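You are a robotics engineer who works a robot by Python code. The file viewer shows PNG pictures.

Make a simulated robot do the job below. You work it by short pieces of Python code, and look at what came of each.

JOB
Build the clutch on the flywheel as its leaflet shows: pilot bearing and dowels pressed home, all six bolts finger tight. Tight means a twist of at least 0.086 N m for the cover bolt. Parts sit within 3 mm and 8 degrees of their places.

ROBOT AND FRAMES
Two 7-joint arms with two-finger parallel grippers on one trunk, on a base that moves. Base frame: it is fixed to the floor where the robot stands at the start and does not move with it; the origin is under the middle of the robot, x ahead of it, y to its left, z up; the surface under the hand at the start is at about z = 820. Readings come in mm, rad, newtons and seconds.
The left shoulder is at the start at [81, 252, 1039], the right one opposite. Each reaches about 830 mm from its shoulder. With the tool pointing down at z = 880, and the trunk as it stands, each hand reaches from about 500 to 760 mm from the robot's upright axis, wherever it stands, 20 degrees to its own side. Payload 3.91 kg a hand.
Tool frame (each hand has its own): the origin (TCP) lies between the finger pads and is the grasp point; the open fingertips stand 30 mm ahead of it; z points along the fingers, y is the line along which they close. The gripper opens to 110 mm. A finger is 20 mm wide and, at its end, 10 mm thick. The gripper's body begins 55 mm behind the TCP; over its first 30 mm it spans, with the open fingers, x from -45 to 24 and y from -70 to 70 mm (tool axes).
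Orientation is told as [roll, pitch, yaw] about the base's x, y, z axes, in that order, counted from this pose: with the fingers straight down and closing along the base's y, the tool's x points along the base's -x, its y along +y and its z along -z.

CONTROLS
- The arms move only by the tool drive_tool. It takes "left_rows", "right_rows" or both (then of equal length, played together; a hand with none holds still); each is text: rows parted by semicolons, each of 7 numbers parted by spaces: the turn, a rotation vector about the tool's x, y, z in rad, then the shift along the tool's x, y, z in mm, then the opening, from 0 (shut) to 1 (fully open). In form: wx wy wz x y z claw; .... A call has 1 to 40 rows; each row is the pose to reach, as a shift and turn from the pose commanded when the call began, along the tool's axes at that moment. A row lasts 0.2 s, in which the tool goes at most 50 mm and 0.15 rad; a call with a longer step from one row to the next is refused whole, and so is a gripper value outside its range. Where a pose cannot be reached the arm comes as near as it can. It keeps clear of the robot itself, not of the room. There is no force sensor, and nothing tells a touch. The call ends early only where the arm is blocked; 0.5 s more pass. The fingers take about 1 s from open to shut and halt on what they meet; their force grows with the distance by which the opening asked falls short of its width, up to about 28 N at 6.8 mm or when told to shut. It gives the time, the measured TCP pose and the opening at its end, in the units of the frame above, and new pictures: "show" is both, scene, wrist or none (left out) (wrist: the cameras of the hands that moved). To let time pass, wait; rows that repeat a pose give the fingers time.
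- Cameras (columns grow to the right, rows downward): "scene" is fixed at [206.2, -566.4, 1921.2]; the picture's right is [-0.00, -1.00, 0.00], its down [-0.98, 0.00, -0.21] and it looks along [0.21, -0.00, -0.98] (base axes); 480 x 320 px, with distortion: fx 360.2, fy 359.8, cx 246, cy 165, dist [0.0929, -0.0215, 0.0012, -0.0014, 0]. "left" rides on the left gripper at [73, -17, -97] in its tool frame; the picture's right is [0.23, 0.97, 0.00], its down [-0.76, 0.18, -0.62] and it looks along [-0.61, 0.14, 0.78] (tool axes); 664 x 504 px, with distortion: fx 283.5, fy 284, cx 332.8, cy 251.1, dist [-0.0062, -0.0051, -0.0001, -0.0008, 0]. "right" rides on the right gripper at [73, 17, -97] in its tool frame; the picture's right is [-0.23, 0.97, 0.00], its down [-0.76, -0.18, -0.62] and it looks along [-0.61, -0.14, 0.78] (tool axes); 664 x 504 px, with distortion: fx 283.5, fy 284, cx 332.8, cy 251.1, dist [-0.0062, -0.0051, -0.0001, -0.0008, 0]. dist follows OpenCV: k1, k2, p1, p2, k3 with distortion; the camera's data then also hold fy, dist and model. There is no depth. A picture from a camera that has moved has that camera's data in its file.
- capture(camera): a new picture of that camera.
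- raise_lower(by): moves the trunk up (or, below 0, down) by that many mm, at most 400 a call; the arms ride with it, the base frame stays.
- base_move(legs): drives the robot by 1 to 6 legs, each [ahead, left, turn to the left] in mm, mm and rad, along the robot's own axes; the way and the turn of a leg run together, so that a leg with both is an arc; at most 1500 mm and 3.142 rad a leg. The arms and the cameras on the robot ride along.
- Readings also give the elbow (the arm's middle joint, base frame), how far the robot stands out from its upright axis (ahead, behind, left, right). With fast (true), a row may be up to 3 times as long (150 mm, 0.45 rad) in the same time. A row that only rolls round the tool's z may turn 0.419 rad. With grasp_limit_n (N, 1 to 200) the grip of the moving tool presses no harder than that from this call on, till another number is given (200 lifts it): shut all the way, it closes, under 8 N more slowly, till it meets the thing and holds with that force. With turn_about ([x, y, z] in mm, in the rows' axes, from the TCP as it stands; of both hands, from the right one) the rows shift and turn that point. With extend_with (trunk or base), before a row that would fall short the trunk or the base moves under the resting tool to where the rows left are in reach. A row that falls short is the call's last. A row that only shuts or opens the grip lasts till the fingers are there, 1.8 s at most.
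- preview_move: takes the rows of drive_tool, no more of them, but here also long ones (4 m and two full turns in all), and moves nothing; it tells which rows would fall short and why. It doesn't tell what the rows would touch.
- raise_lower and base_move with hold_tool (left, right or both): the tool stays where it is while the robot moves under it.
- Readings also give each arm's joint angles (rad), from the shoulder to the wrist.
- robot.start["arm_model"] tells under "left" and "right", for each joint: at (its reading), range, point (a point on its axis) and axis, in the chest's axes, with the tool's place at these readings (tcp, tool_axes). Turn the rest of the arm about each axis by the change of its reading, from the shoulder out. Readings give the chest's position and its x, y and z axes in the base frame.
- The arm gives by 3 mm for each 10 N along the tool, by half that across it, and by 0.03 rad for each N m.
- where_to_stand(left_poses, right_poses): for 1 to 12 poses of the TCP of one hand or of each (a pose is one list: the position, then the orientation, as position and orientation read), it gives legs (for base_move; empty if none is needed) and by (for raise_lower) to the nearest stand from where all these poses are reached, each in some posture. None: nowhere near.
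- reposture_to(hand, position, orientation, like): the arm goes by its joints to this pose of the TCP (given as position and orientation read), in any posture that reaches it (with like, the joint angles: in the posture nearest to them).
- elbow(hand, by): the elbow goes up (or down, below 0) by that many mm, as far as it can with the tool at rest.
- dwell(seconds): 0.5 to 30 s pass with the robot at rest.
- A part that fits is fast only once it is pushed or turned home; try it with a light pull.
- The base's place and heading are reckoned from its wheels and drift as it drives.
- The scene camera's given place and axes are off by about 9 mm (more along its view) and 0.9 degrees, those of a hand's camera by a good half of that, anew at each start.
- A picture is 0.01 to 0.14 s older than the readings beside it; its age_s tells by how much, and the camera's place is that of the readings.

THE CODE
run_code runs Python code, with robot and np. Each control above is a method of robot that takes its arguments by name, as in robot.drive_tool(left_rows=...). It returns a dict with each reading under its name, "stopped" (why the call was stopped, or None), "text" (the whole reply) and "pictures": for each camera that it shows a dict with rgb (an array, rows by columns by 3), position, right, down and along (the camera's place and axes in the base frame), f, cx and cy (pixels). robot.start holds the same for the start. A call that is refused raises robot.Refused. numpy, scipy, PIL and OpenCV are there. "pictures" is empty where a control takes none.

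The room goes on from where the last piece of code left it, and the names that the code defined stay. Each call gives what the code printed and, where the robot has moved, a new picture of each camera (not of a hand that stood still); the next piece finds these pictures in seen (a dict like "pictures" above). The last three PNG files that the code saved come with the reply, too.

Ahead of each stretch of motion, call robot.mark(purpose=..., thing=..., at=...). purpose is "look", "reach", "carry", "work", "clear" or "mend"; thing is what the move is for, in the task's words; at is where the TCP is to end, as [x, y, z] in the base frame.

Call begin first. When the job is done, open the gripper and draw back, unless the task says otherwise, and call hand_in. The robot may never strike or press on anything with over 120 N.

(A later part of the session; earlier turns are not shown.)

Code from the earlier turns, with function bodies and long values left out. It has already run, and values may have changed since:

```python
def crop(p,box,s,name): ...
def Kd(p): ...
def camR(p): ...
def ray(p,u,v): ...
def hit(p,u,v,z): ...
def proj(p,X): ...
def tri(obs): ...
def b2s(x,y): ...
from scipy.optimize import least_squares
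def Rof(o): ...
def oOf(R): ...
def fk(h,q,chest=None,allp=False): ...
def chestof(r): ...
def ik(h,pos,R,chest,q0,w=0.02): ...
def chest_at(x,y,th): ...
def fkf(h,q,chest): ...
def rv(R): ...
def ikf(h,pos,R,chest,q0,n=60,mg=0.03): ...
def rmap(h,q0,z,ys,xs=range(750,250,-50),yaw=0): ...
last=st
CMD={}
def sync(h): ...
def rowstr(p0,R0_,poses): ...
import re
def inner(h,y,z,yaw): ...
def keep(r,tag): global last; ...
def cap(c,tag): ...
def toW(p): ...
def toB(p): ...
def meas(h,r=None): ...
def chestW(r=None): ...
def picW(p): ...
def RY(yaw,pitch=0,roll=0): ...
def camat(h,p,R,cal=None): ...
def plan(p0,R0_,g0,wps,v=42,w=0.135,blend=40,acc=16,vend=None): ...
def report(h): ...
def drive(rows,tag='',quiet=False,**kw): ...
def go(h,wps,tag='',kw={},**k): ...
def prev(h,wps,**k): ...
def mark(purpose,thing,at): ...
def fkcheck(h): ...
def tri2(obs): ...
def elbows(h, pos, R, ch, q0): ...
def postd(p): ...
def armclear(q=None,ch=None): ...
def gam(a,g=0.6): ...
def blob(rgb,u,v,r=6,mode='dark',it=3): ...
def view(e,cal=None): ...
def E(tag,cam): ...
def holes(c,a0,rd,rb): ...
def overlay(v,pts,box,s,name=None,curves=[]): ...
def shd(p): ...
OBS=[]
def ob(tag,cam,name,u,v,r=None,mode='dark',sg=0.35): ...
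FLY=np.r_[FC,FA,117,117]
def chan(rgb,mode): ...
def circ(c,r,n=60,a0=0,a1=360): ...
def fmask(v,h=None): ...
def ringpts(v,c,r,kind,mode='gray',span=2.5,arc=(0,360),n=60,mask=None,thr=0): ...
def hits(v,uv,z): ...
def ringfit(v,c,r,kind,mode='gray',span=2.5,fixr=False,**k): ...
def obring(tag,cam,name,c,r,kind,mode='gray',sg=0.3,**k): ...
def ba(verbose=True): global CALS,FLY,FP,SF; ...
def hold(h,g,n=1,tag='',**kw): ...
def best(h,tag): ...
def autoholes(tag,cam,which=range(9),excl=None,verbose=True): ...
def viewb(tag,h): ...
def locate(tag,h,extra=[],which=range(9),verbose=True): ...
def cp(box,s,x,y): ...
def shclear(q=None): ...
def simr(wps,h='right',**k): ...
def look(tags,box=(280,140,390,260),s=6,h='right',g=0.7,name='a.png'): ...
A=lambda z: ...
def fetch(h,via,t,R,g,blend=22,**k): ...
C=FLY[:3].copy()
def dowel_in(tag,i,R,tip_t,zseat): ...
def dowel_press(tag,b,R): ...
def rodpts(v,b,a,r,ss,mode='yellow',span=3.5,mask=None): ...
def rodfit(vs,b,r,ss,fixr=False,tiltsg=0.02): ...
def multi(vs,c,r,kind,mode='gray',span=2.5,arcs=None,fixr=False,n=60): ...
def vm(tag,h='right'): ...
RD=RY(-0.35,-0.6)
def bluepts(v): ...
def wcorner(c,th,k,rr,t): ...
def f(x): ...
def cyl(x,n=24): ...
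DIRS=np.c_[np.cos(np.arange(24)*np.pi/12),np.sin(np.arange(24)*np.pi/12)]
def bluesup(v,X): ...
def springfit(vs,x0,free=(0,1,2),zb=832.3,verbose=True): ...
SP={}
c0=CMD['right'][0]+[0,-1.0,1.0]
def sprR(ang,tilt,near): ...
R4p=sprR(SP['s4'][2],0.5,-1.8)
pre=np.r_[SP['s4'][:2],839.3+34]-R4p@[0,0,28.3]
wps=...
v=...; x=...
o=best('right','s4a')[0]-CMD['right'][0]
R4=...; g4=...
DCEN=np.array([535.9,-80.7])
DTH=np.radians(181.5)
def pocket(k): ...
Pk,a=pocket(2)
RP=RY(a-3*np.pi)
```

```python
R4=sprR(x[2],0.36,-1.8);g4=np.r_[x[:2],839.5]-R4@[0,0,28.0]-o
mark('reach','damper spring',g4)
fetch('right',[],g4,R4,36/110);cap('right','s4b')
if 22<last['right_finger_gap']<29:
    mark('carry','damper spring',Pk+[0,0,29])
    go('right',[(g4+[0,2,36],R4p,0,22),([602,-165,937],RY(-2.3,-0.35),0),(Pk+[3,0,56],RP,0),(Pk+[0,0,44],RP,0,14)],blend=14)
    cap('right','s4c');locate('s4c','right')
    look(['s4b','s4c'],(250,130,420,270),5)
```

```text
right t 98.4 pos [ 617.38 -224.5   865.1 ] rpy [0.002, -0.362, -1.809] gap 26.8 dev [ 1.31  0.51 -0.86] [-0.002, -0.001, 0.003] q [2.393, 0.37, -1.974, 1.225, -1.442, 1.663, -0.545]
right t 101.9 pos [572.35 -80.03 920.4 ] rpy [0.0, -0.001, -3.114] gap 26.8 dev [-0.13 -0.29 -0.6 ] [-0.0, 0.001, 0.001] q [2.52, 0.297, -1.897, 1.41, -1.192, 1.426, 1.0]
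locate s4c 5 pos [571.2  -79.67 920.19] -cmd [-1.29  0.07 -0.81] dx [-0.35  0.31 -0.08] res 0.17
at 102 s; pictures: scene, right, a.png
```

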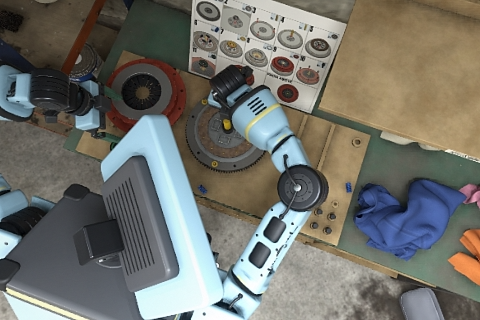

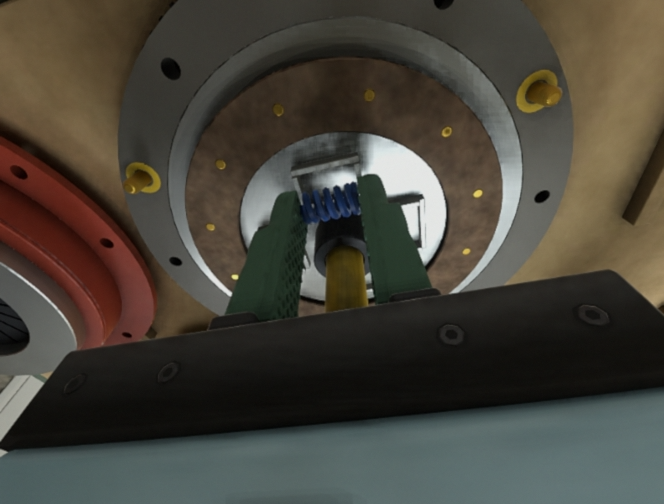

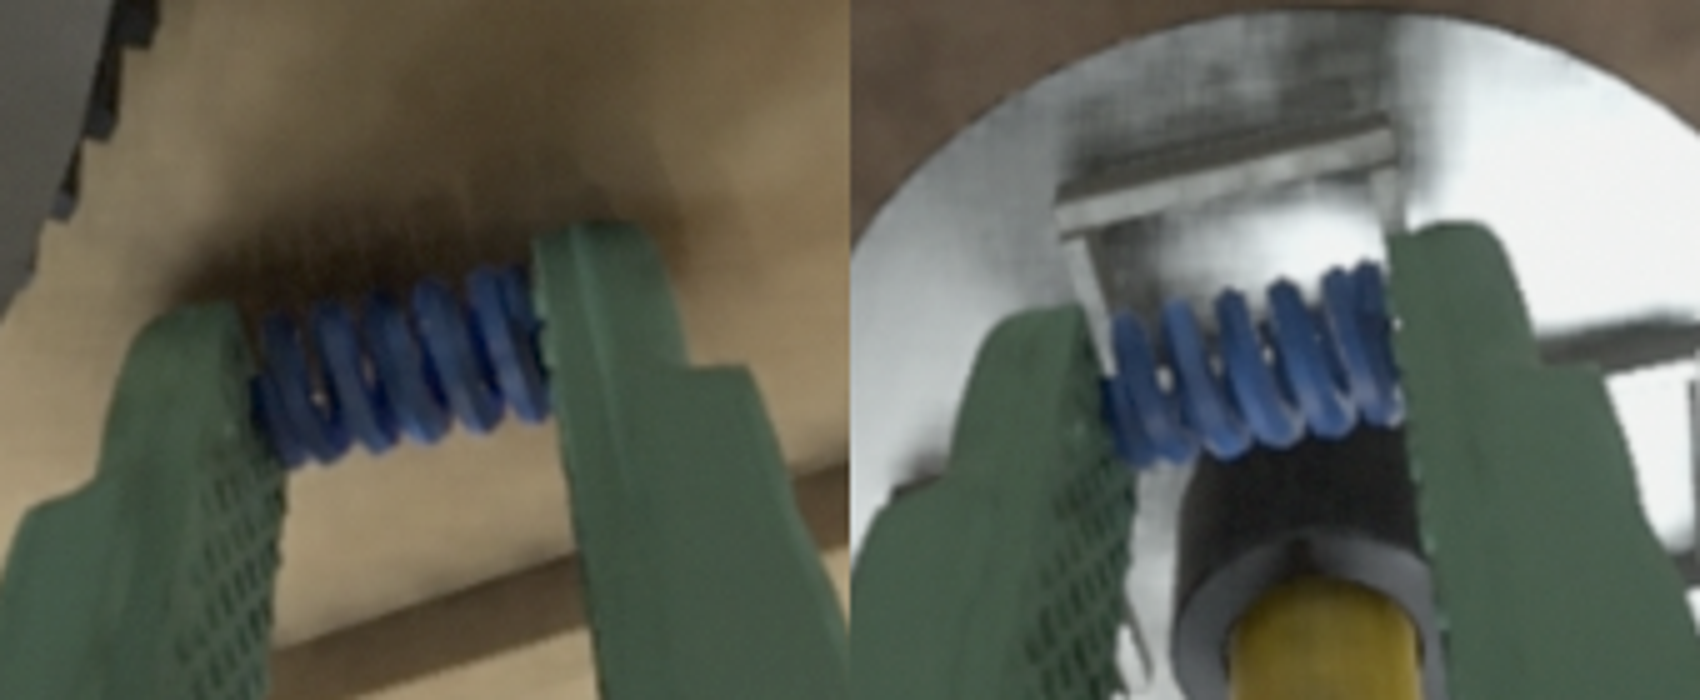

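```python
for t in('s4c','d1c','d0c','d2c','t3','t9'): autoholes(t,'right',which=range(3,9),verbose=False)
OBS[:]=[o for o in OBS if not re.match('d[012]|hd',o[1])]
ba(False);H=holes(FLY[:3],*FLY[3:]);C=FLY[:3].copy()
v=vm('s4c');print(best('right','s4c')[0])
c,rr,n,res=ringfit(v,[*C[:2],874.1],62,'up','r',span=4,mask=v['mask']);print('disc',c,rr,n,res)
v['rgb']=gam(v['rgb'],0.9)
def wins(c,th,z,a=17.2,r0=25.5,r1=47.7): return [wcorner([*c[:2],z],th,k,rr,t) for k in range(4) for rr in(r0,r1) for t in(-a,a)]
overlay(v,wins(c,DTH,875.9),(270,135,450,265),9,'a.png');
def inhand(tag,x0=[0,0,np.pi/2,27.5,7]):
    vt=camat('right',np.array([0,0,28.+839.3]),RY(0));vt['rgb']=E(tag,'right')['p']['rgb'];S=bluesup(vt,[0,0,839.3])
    sel=np.abs(DIRS@(lambda d:d/np.linalg.norm(d))(np.diff(proj(vt,[[0,-10,839.3],[0,10,839.3]]),axis=0)[0]))<0.3
    s=least_squares(lambda y:((proj(vt,cyl([y[0],0,np.pi/2,26,y[1],839.3]))@DIRS.T).max(0)-S)[sel],[0,7]);print('in hand: forward',s.x,s.fun.round(1));return s.x[0]
inhand('s4c')
```

```text
right [-8.05 -1.35  5.63] [-0.0023, -0.0061, -0.0033] sd [0.26 0.19 0.45] [0.0009, 0.0012, 0.001]
left [-1.6  -0.87 -0.83] [-0.0018, 0.0029, -0.0013] sd [0.35 0.28 0.53] [0.0012, 0.0014, 0.0011]
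scene [-1.68  2.35  0.03] [-0.0035, 0.0051, 0.0052] sd [8.54 8.71 4.86] [0.0079, 0.0081, 0.0032]
fly [536.12 -80.99 866.06] 180.57446727160348 [116.09 116.01] sd [0.2  0.17 0.45 0.   0.14 0.13] FP [ 0.02  9.7   0.73 29.39]
{'pilot': [445.0, -259.6, 839.8]}
[571.63 -79.87 920.33]
disc [537.06 -80.53 874.1 ] 61.44102499653189 35 0.11127678045968992
in hand: forward [0.68 6.75] [-1.2  1.3 -2.3  2.3]
at 102 s; pictures: a.png
```

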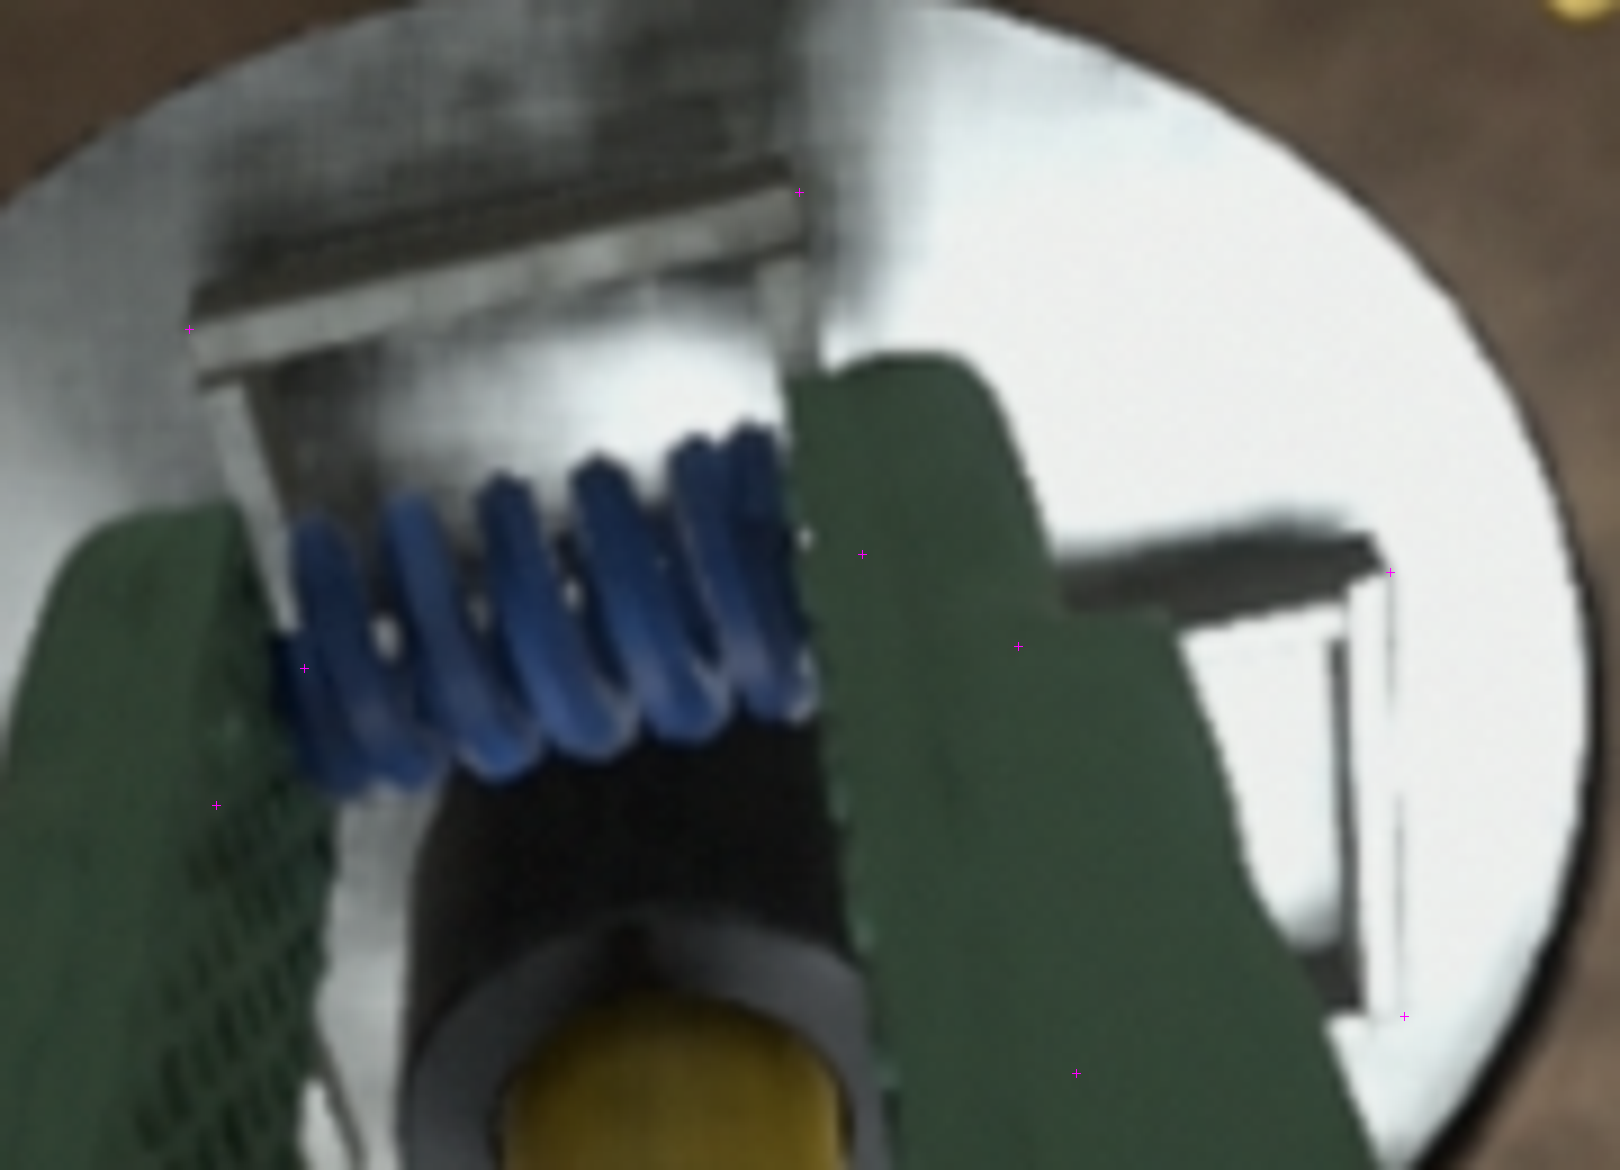

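```python
DCEN=np.array([536.7,-80.55])
def spring_down(tag,k,RP,fw):
    p,R=best('right',tag);Pk,a=pocket(k);sc=p+R@[-fw,0,28];d=Pk-sc;print('spring at',sc,'correct',d)
    b=CMD['right'][0]+d;mark('carry','damper spring',b)
    go('right',[(b+[0,0,10],RP,0,8),(b+[0,0,2.3],RP,0,4)],acc=5,blend=1)
    cap('right',tag+'1');p,R=locate(tag+'1','right');print('spring now',p+R@[-fw,0,28]-Pk)
spring_down('s4c',2,RP,0.68)
look(['s4c','s4c1'],(250,130,420,270),5)
```

```text
spring at [570.94 -79.9  892.33] correct [  2.35   0.31 -15.33]
right t 103.1 pos [574.97 -78.73 908.1 ] rpy [0.0, -0.001, -3.114] gap 26.8 dev [0.13 0.7  0.13] [-0.0, 0.001, 0.001] q [2.498, 0.291, -1.904, 1.403, -1.206, 1.408, 0.998]
locate s4c1 5 pos [574.6  -79.28 907.43] -cmd [-0.24  0.15 -0.54] dx [ 0.45 -0.18  0.12] res 0.19
spring now [0.58 0.26 2.44]
at 103 s; pictures: scene, right, a.png
```

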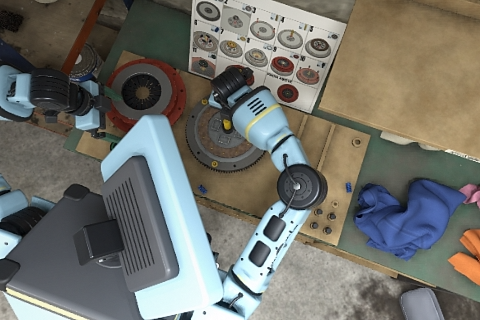

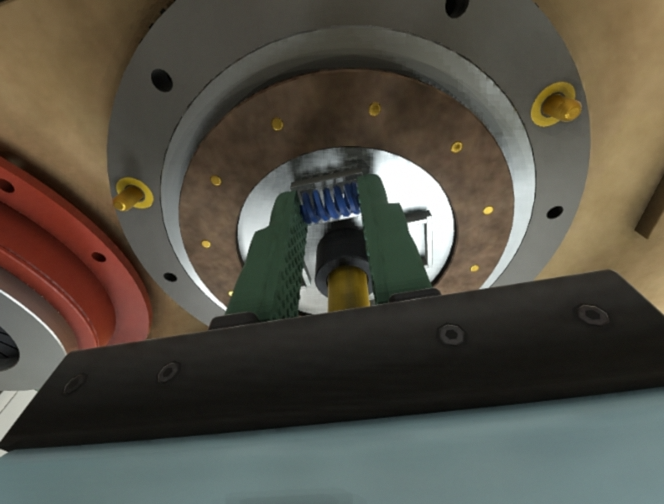

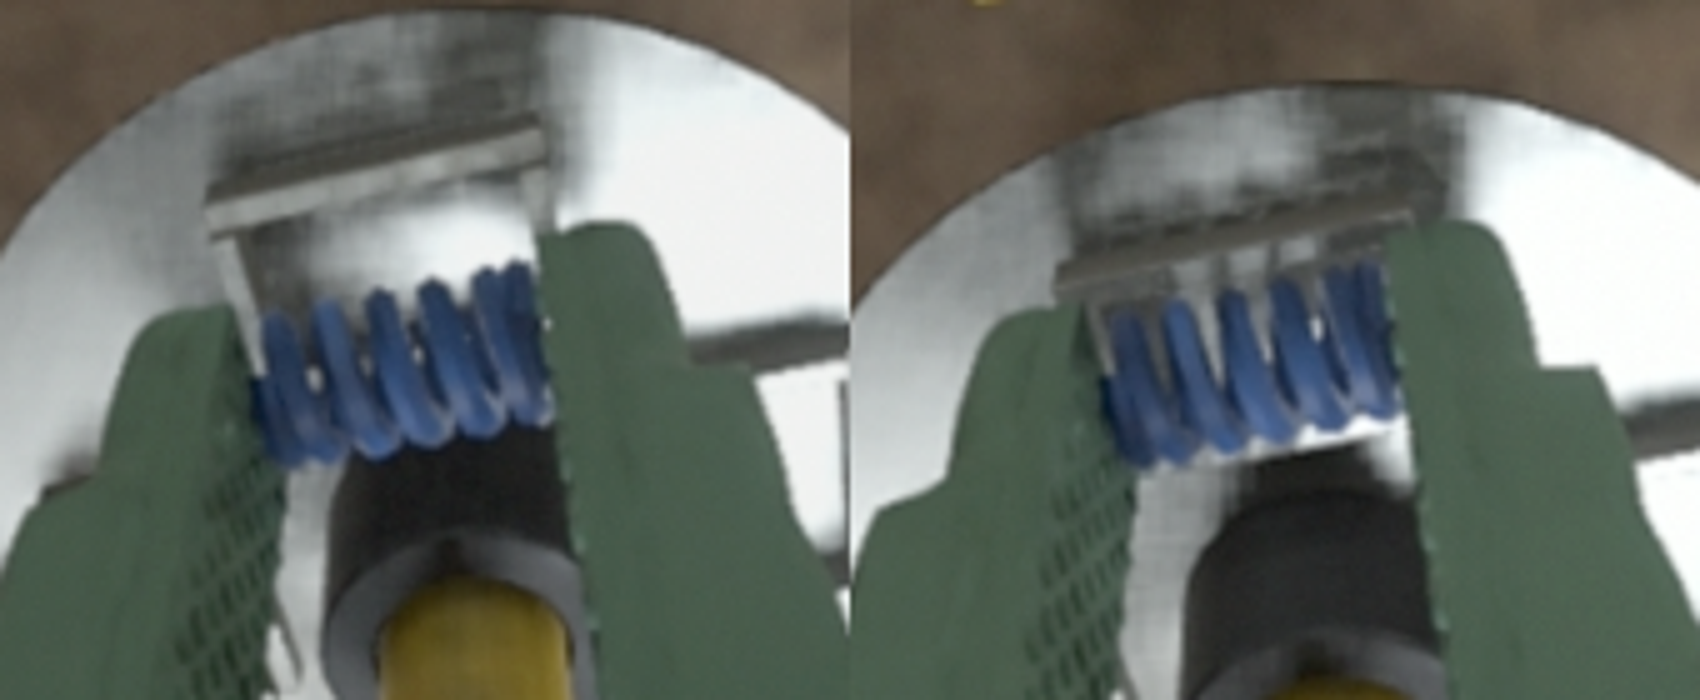

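```python
mark('clear','damper spring',CMD['right'][0])
hold('right',36/110,quiet=True);cap('right','s4d')
SP['s3']=springfit([viewb('b1','right'),viewb('d0a','right')],[*SP['s3'][:3],27,7])
R3=sprR(SP['s3'][2],0.38,-1.1);g3=np.r_[SP['s3'][:2],839.5]-R3@[0,0,28.0];pre=g3+[-6,10,24]
c0=CMD['right'][0];gg=38/110
wps=[(c0+[2,0,24],RP,gg,20),([568,-150,936],RY(-2.8,-0.05),gg),([500,-235,938],RY(-2.1,-0.2),gg),([465,-420,925],RY(-1.2,-0.38),gg),(pre,R3,gg,20)]
m=simr(wps,blend=16)
if m>84:
    mark('reach','damper spring',pre);go('right',wps,blend=16);print(shclear());cap('right','s3a')
    x=springfit([viewb('s3a','right')],[*SP['s3'][:3],27,7]);v=viewb('s3a','right');overlay(v,[],(250,80,420,230),5,'b.png',[cyl(x)])
look(['s4c1','s4d'],(250,130,420,270),5)
```

```text
spring [ 499.72 -483.38    0.47   27.      7.    839.3 ] deg 26.8 res 0.66
rows 20 clear 84 ikerr 0.0 q [ 2.63  1.27 -2.03  1.97 -1.82  1.59 -1.36] q7 -1.36..0.99 every row is in reach
right t 108.1 pos [ 489.29 -464.82  890.  ] rpy [-0.003, -0.377, -1.105] gap 37.8 dev [ 0.25 -0.71  0.5 ] [0.001, 0.004, -0.003] q [2.613, 1.271, -2.016, 1.963, -1.822, 1.592, -1.368]
124.25419623623678
spring [ 500.55 -484.25    0.4    27.      7.    839.3 ] deg 22.7 res 1.48
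at 108 s; pictures: scene, right, b.png, a.png
```

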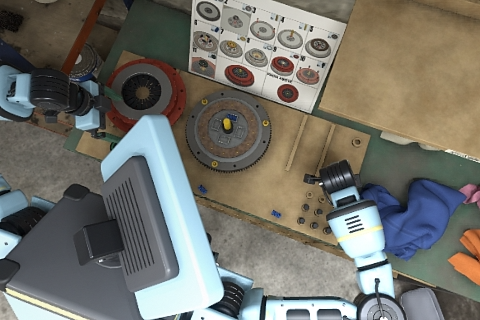

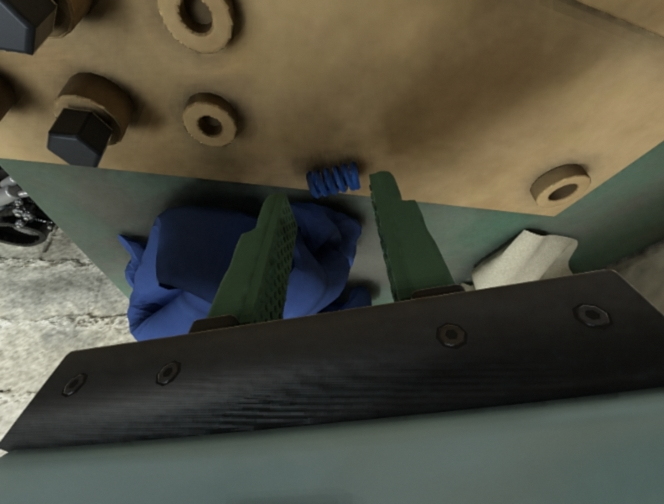

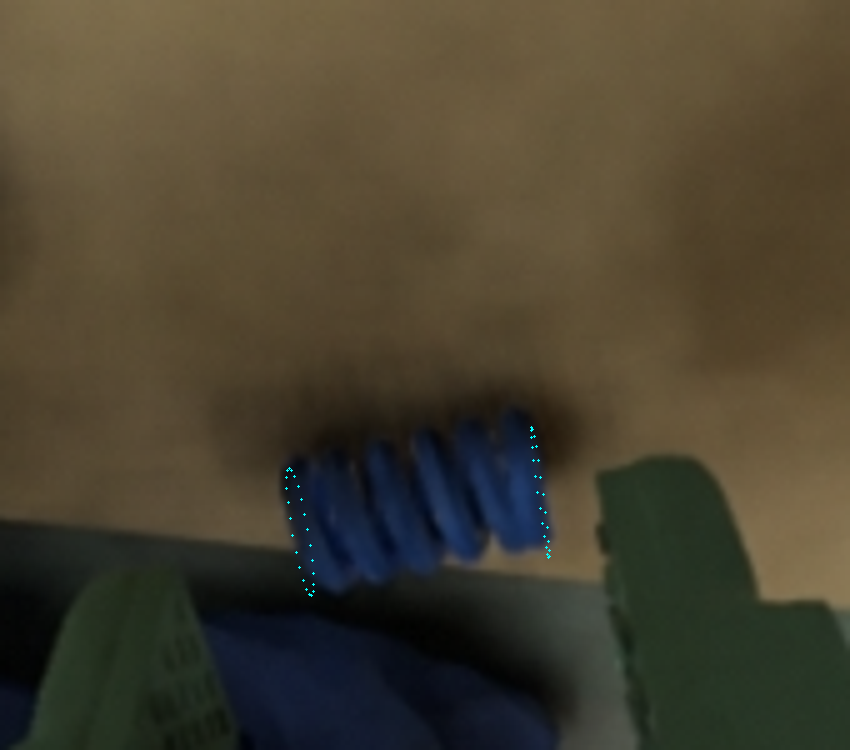

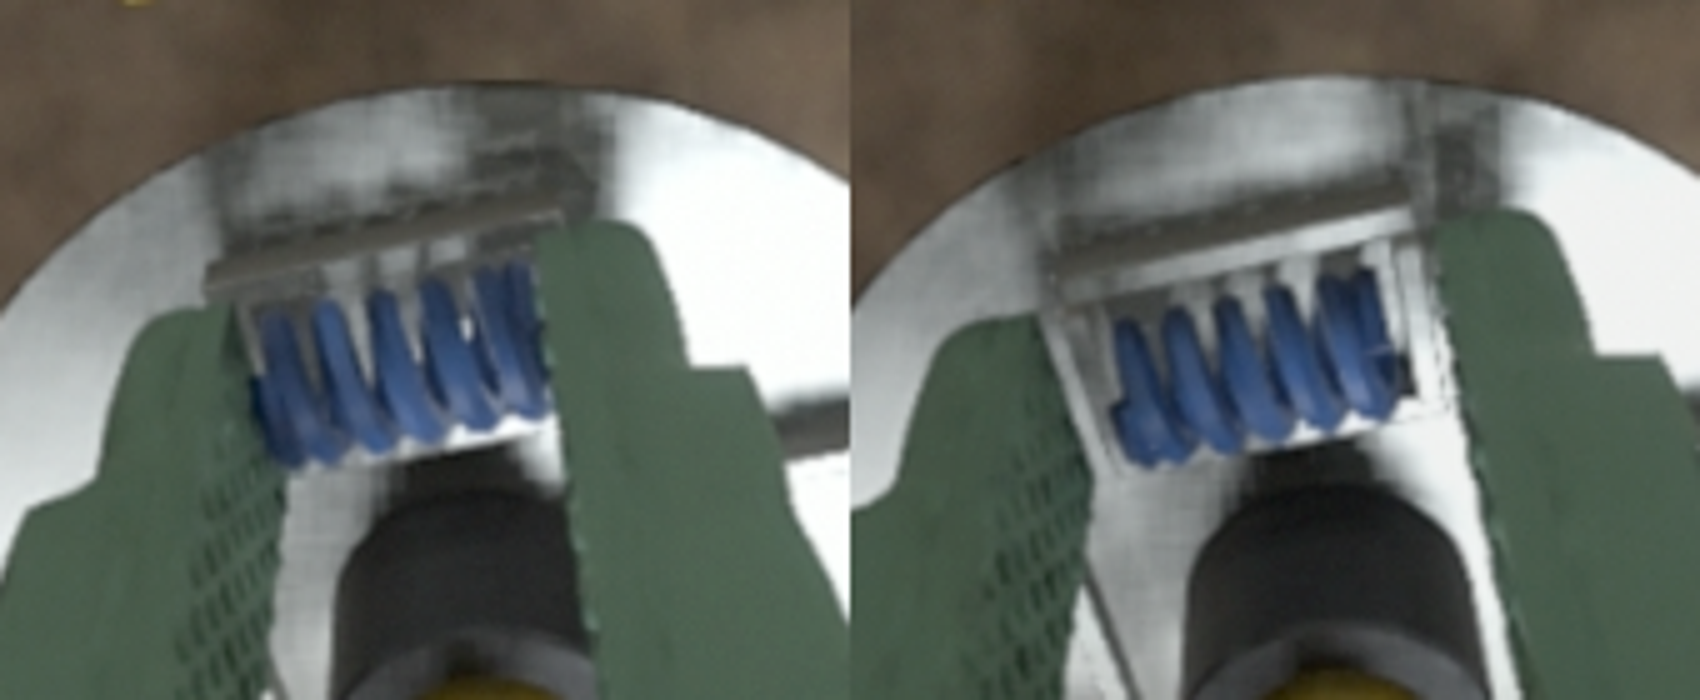

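```python
o=best('right','s3a')[0]-CMD['right'][0];print(o)
g3=np.array([500.1,-483.4,839.5])-R3@[0,0,28.0]-o*0.7
mark('reach','damper spring',g3)
fetch('right',[(g3+[0,0,14],R3,38/110,14)],g3,R3,38/110,blend=5);cap('right','s3b')
Pk,a=pocket(1);RP=RY(a-2*np.pi);print(oOf(RP))
if 24<last['right_finger_gap']<29:
    wps=[(g3+[-4,8,26],R3,0,22),([470,-400,925],RY(-1.2,-0.38),0),([500,-220,940],RY(-1.5,-0.15),0),(Pk+[0,-4,58],RP,0),(Pk+[0,0,44],RP,0,14)]
    if simr(wps,blend=16)>86:
        mark('carry','damper spring',Pk+[0,0,29]);go('right',wps,blend=16)
        cap('right','s3c');locate('s3c','right');fw=inhand('s3c')
        v=vm('s3c');v['rgb']=gam(v['rgb'],0.9);overlay(v,wins(DCEN,DTH,875.7),(230,70,450,265),6,'a.png')
```

```text
[ 0.55 -0.31  0.29]
right t 109.6 pos [ 495.8  -474.56  864.8 ] rpy [-0.004, -0.376, -1.097] gap 26.8 dev [ 0.77 -0.64 -0.5 ] [0.002, 0.005, 0.005] q [2.559, 1.274, -2.032, 1.934, -1.862, 1.527, -1.388]
[ 0.    0.   -1.54]
rows 13 clear 99 ikerr 0.1 q [ 2.46  0.47 -1.77  1.63 -1.3   1.5  -0.47] q7 -1.38..-0.47 every row is in reach
right t 112.6 pos [ 537.02 -118.07  920.3 ] rpy [-0.002, 0.003, -1.543] gap 26.8 dev [-0.64 -0.94 -0.7 ] [0.003, 0.002, 0.002] q [2.461, 0.471, -1.778, 1.634, -1.302, 1.492, -0.476]
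locate s3c 5 pos [ 536.59 -117.84  920.79] -cmd [-1.07 -0.7  -0.21] dx [-0.15  0.05  0.45] res 0.09
in hand: forward [0.08 5.73] [-1.8  1.9 -1.3  1.2]
at 113 s; pictures: scene, right, a.png
```

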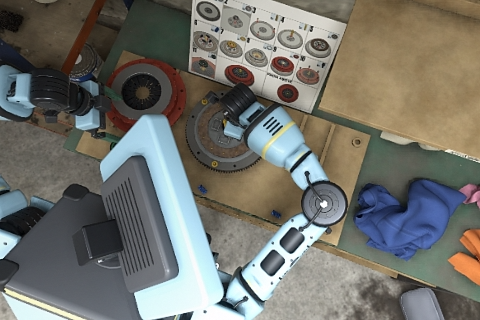

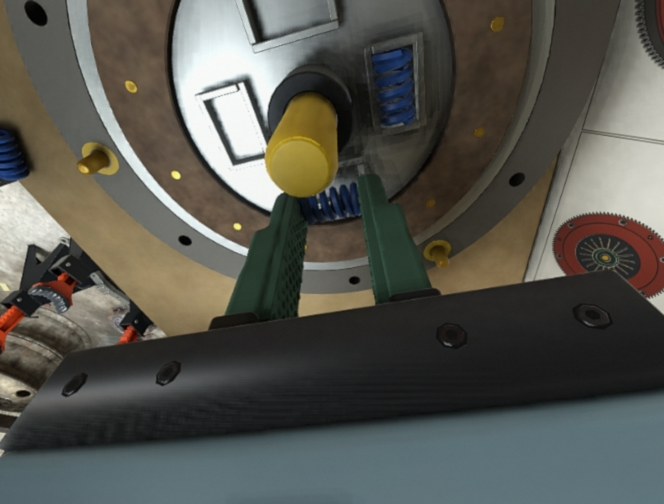

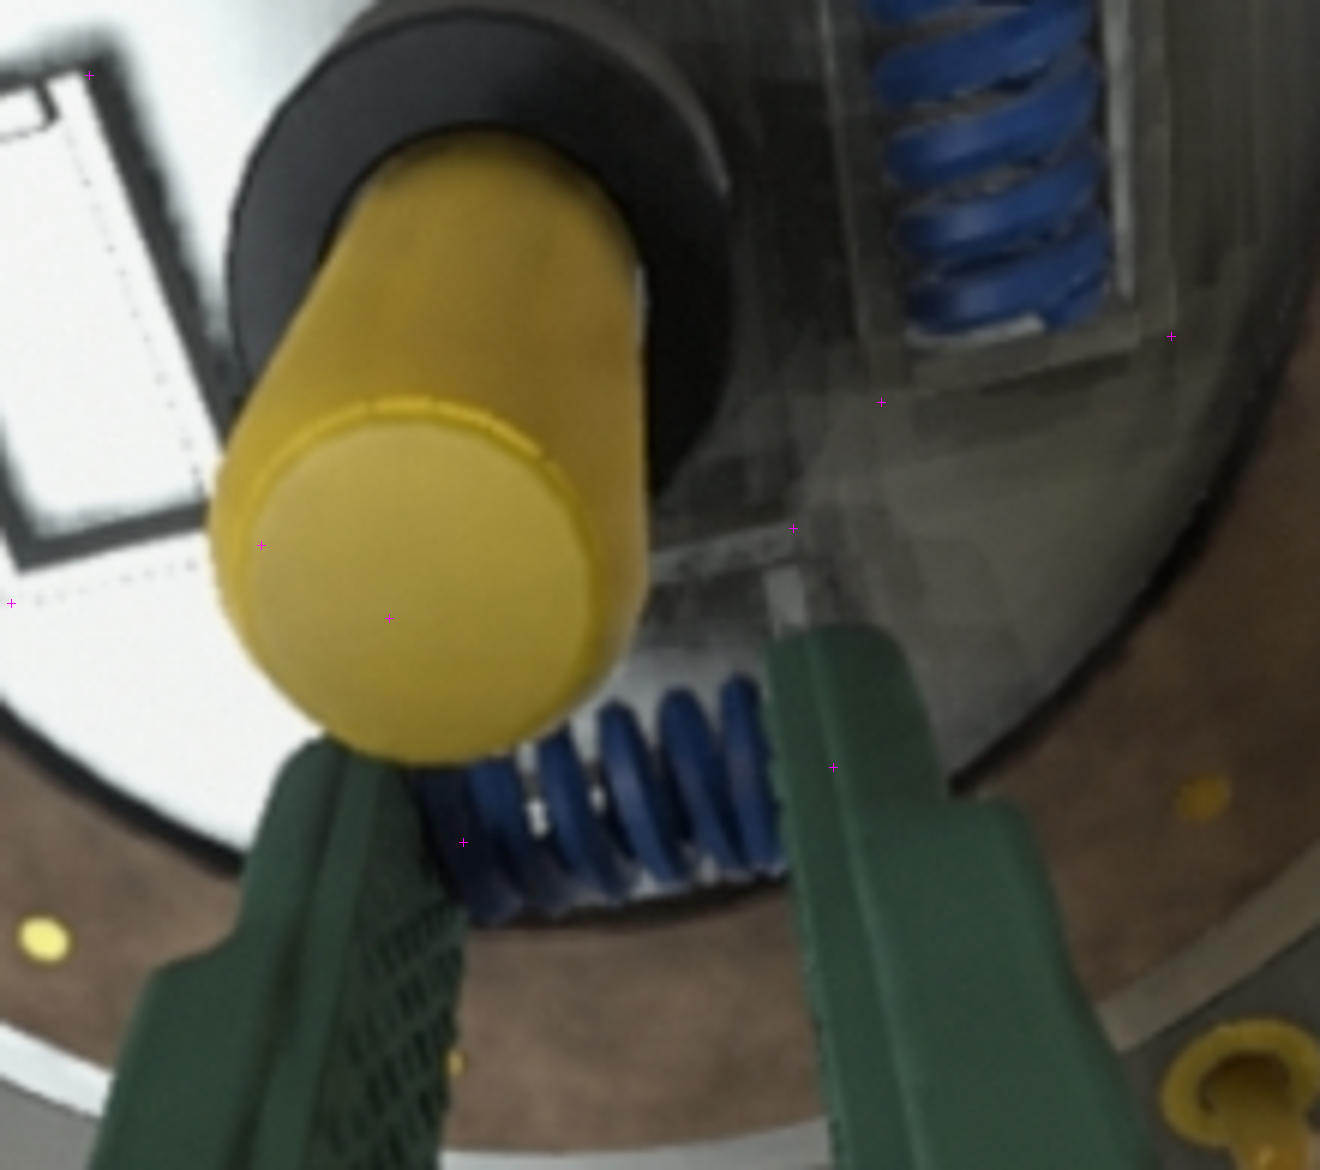

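```python
DCEN=np.array([536.7,-80.15])
spring_down('s3c',1,RP,0.7)
p,R=best('right','s3c1');e_=p+R@[-0.7,0,28]-pocket(1)[0]
if np.hypot(*e_[:2])<1.0 and e_[2]<3.5:
    mark('clear','damper spring',CMD['right'][0]);hold('right',36/110,quiet=True);cap('right','s3d')
    look(['s3c1','s3d'],(250,130,420,270),5)
else: look(['s3c','s3c1'],(250,130,420,270),5)
```

```text
spring at [ 536.53 -118.49  892.79] correct [  1.12   1.75 -15.79]
right t 113.6 pos [ 540.27 -115.9   911.5 ] rpy [0.004, 0.001, -1.542] gap 26.8 dev [ 1.49 -0.51  3.99] [0.001, -0.004, 0.003] q [2.443, 0.464, -1.784, 1.628, -1.319, 1.475, -0.473]
locate s3c1 4 pos [ 538.65 -114.98  911.9 ] -cmd [-0.13  0.41  4.39] dx [-1.01  0.11  0.12] res 0.12
spring now [1.09 1.13 6.9 ]
at 114 s; pictures: scene, right, a.png
```

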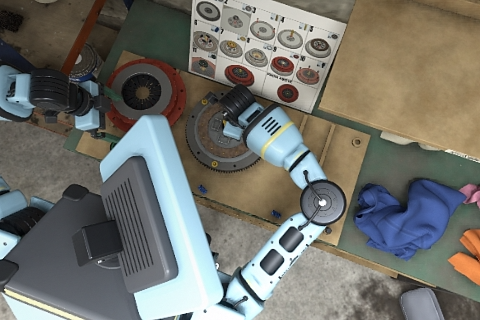

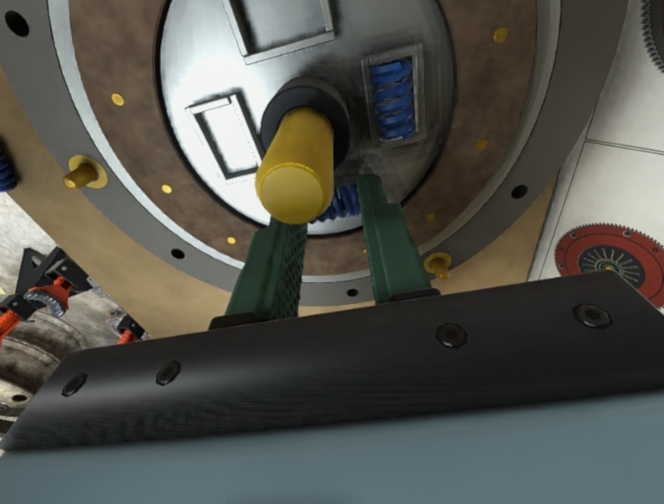

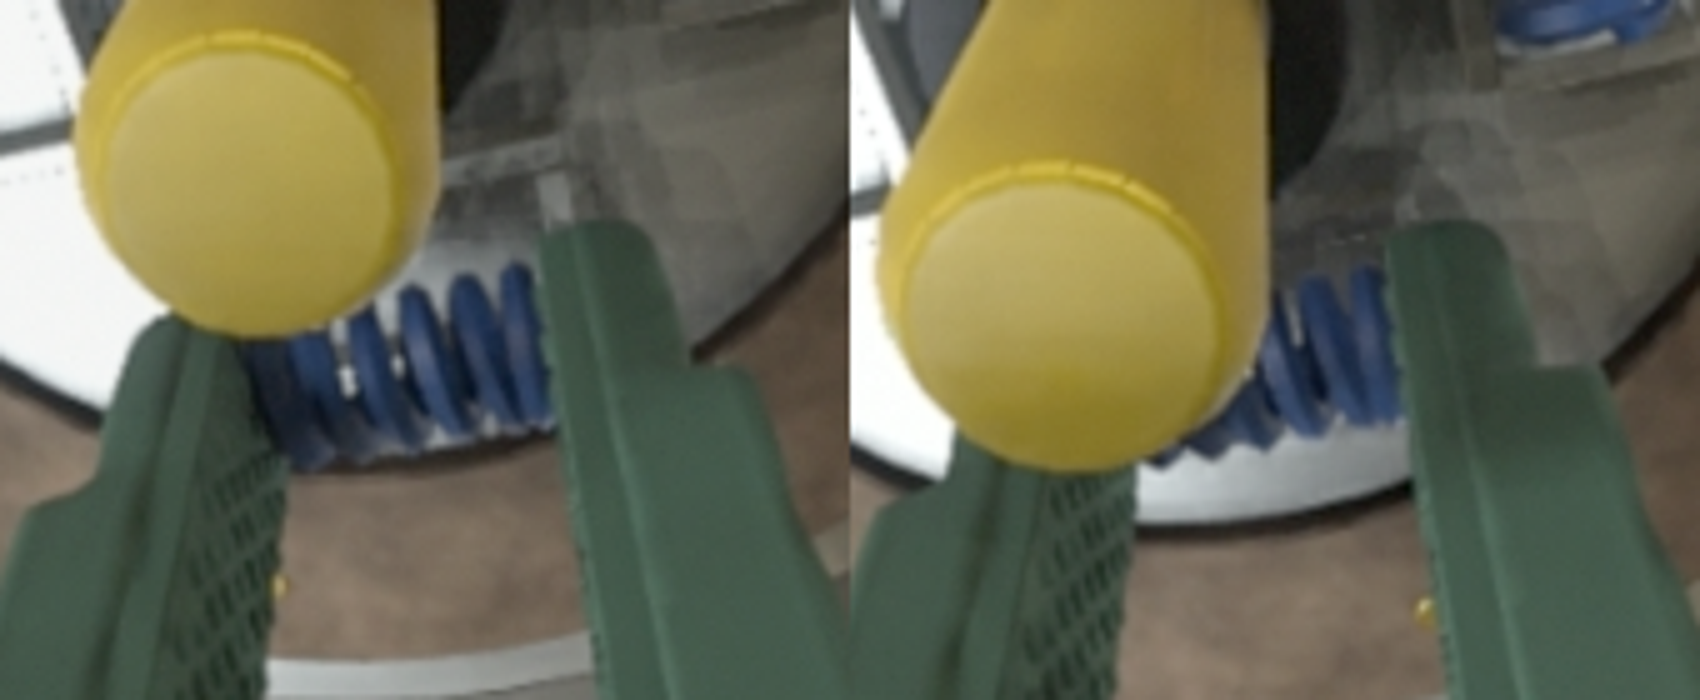

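```python
c0=CMD['right'][0].copy();d=np.array([-1.0,-0.8,0]);mark('mend','damper spring',c0+d)
drive({'right':[(c0+[0,0,4],RP,0),(c0+d+[0,0,5.5],RP,0),(c0+d+[0,0,4],RP,0),(c0+d+[0,0,2],RP,0),(c0+d,RP,0)]})
cap('right','s3e');p,R=locate('s3e','right');e_=p+R@[-0.7,0,28]-pocket(1)[0];print(e_)
if np.hypot(*e_[:2])<1.2 and e_[2]<3.6:
    mark('clear','damper spring',CMD['right'][0]);hold('right',36/110,quiet=True);cap('right','s3d')
    look(['s3e','s3d'],(250,130,420,270),5)
else: look(['s3c1','s3e'],(250,130,420,270),5)
```

```text
right t 115.1 pos [ 537.86 -116.59  906.  ] rpy [-0.001, -0.001, -1.544] gap 26.8 dev [ 0.07 -0.4  -1.51] [-0.001, 0.001, 0.001] q [2.436, 0.469, -1.785, 1.637, -1.325, 1.473, -0.471]
locate s3e 3 pos [ 537.74 -116.44  906.87] -cmd [-0.04 -0.25 -0.64] dx [0.12 0.03 0.45] res 0.06
[ 0.06 -0.44  1.87]
at 116 s; pictures: scene, right, a.png
```

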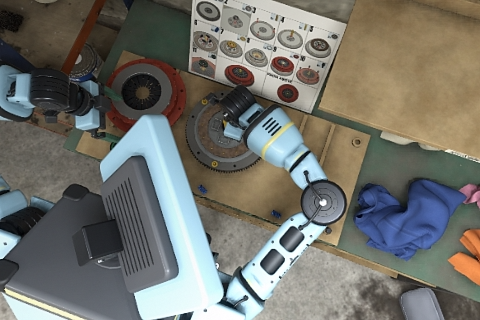

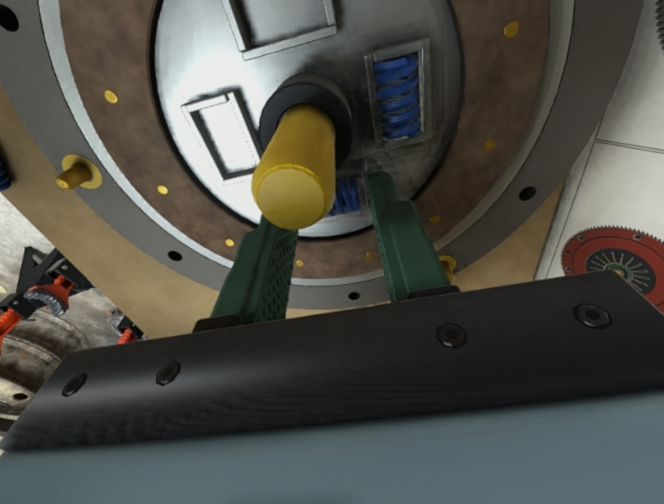

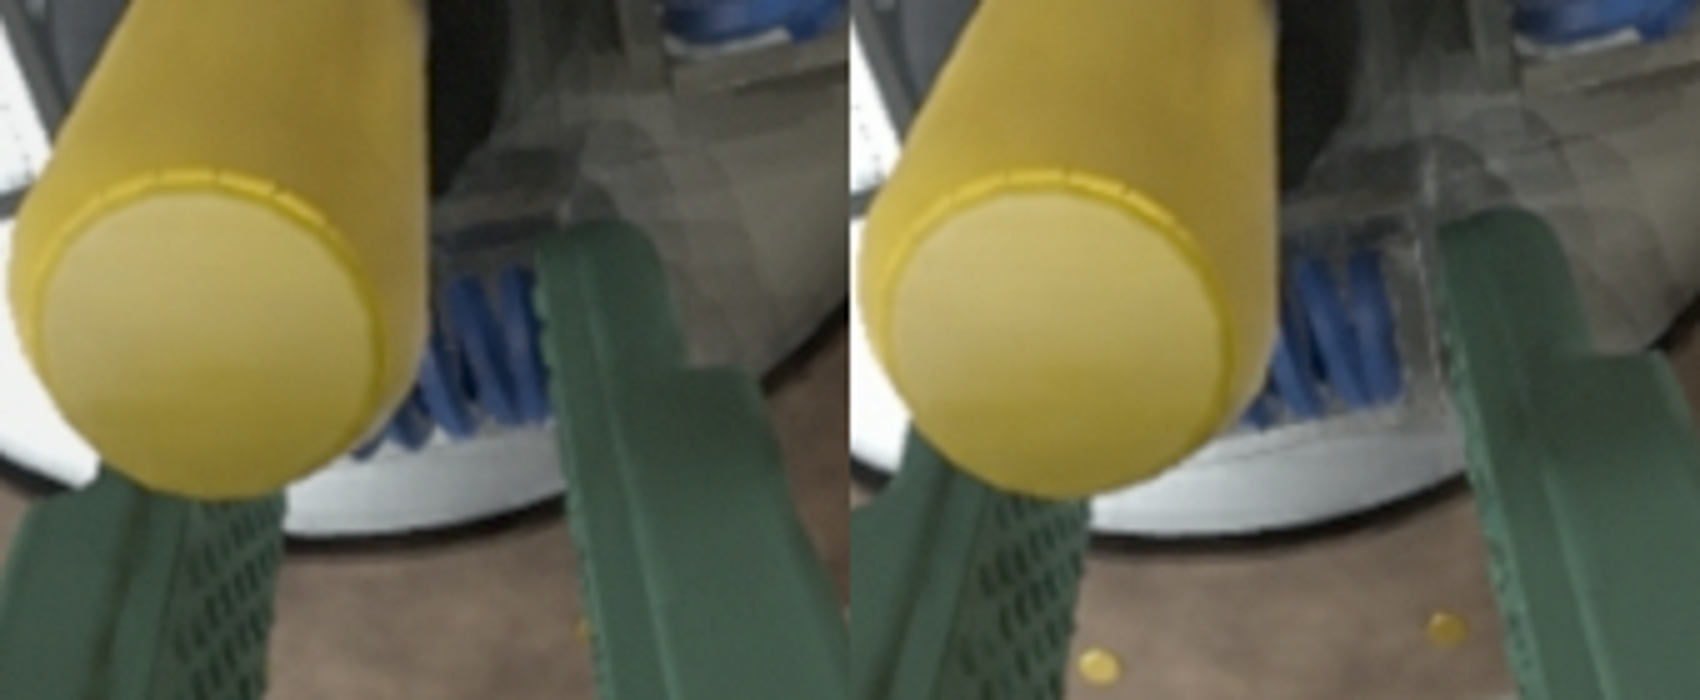

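```python
SP['s1']=springfit([viewb('b1','right')],[*SP['s1'][:3],27,7])
R1_=sprR(SP['s1'][2],0.0,-0.2);g1=np.r_[SP['s1'][:2],839.5]-R1_@[0,0,28.0];pre=g1+[0,0,26]
c0=CMD['right'][0]
wps=[(c0+[0,-2,22],RP,gg,20),([505,-175,932],RY(-1.35),gg),([400,-265,925],RY(-0.5),gg),(pre,R1_,gg,20)]
m=simr(wps,blend=16)
if m>86:
    mark('reach','damper spring',pre);go('right',wps,blend=16);cap('right','s1a')
    x=springfit([viewb('s1a','right')],[*SP['s1'][:3],27,7]);v=viewb('s1a','right');overlay(v,[],(250,100,420,240),5,'b.png',[cyl(x)])
    o=best('right','s1a')[0]-CMD['right'][0];print(o)
```

```text
spring [ 347.55 -305.84    1.38   27.      7.    839.3 ] deg 79.3 res 0.79
rows 16 clear 113 ikerr 0.2 q [ 2.48  1.32 -1.74  2.45 -1.41  1.6  -1.82] q7 -1.82..-0.47 every row is in reach
right t 119.2 pos [ 347.64 -306.54  893.3 ] rpy [-0.001, -0.002, -0.188] gap 37.9 dev [ 0.09 -0.7  -0.2 ] [-0.001, -0.002, -0.001] q [2.461, 1.316, -1.721, 2.45, -1.415, 1.604, -1.824]
spring [ 347.97 -306.55    1.41   27.      7.    839.3 ] deg 80.5 res 0.66
[-0.32 -0.62 -1.  ]
at 119 s; pictures: scene, right, b.png
```

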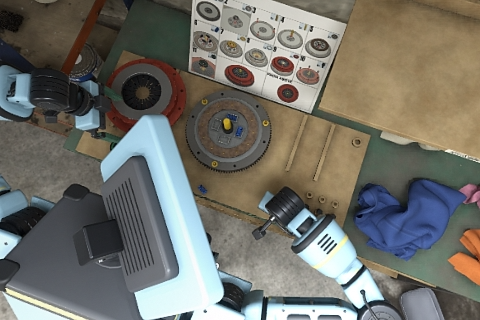

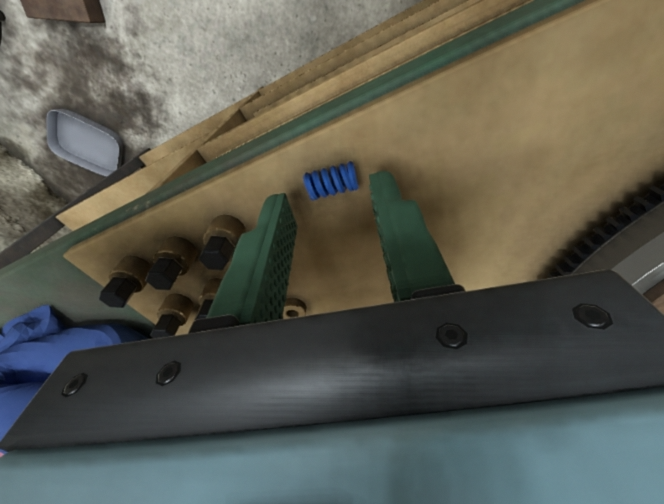

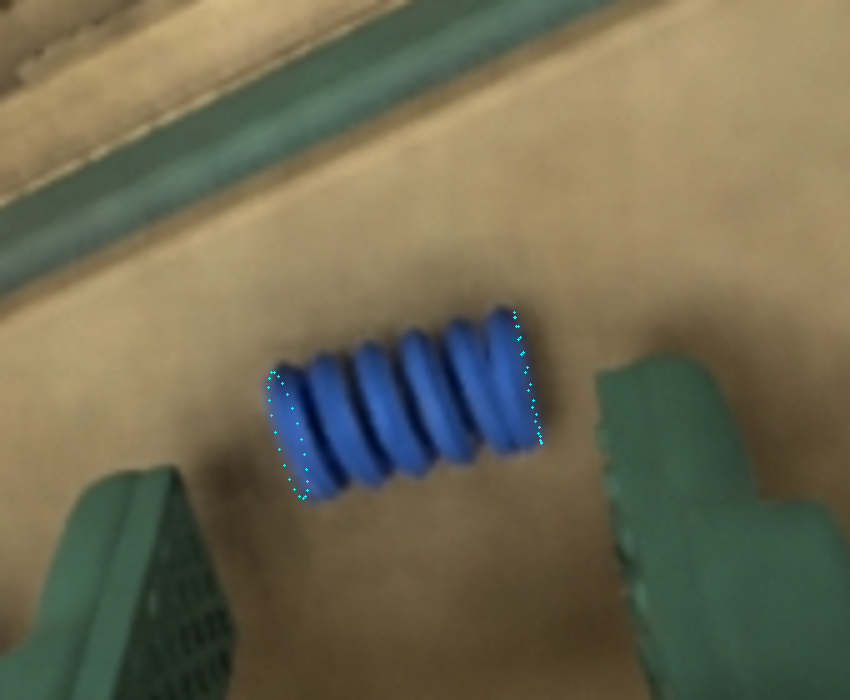

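```python
g1=np.r_[x[:2],839.7]-R1_@[0,0,28.0]-o*0.7
mark('reach','damper spring',g1)
fetch('right',[],g1,R1_,36/110);cap('right','s1b')
Pk,a=pocket(0);RP=RY(a-np.pi)
if 24<last['right_finger_gap']<29:
    wps=[(g1+[0,0,35],R1_,0,25),([400,-215,932],RY(-0.1),0),(Pk+[-4,-4,60],RP,0),(Pk+[0,0,50],RP,0,14),(Pk+[0,0,38.5],RP,0,6)]
    if simr(wps,blend=12)>86:
        mark('carry','damper spring',Pk+[0,0,29]);go('right',wps,blend=12)
        cap('right','s1c');p,R=locate('s1c','right');fw=inhand('s1c');print(p+R@[-fw,0,28]-Pk)
        v=vm('s1c');v['rgb']=gam(v['rgb'],0.9);overlay(v,wins(DCEN,DTH,875.7),(230,110,450,275),6,'a.png')
```

```text
right t 120.7 pos [ 348.3  -305.44  866.8 ] rpy [-0.002, 0.0, -0.188] gap 27.0 dev [ 0.11  0.67 -1.6 ] [-0.002, 0.0, -0.001] q [2.436, 1.316, -1.799, 2.457, -1.494, 1.545, -1.824]
rows 12 clear 139 ikerr 0.2 q [ 2.42  0.43 -1.7   1.74 -1.34  1.51 -1.88] q7 -1.88..-1.74 every row is in reach
right t 123.4 pos [499.37 -80.36 915.1 ] rpy [-0.004, 0.004, 0.026] gap 27.0 dev [-0.75  0.75 -0.4 ] [-0.004, 0.004, -0.0] q [2.423, 0.426, -1.702, 1.738, -1.335, 1.517, -1.88]
locate s1c 3 pos [499.32 -80.71 914.7 ] -cmd [-0.79  0.4  -0.8 ] dx [-0.07  0.15  0.33] res 0.10
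in hand: forward [0.4  7.35] [-0.3  0.3  0.1 -0.1]
[-0.48  0.3   9.7 ]
at 123 s; pictures: scene, right, a.png
```

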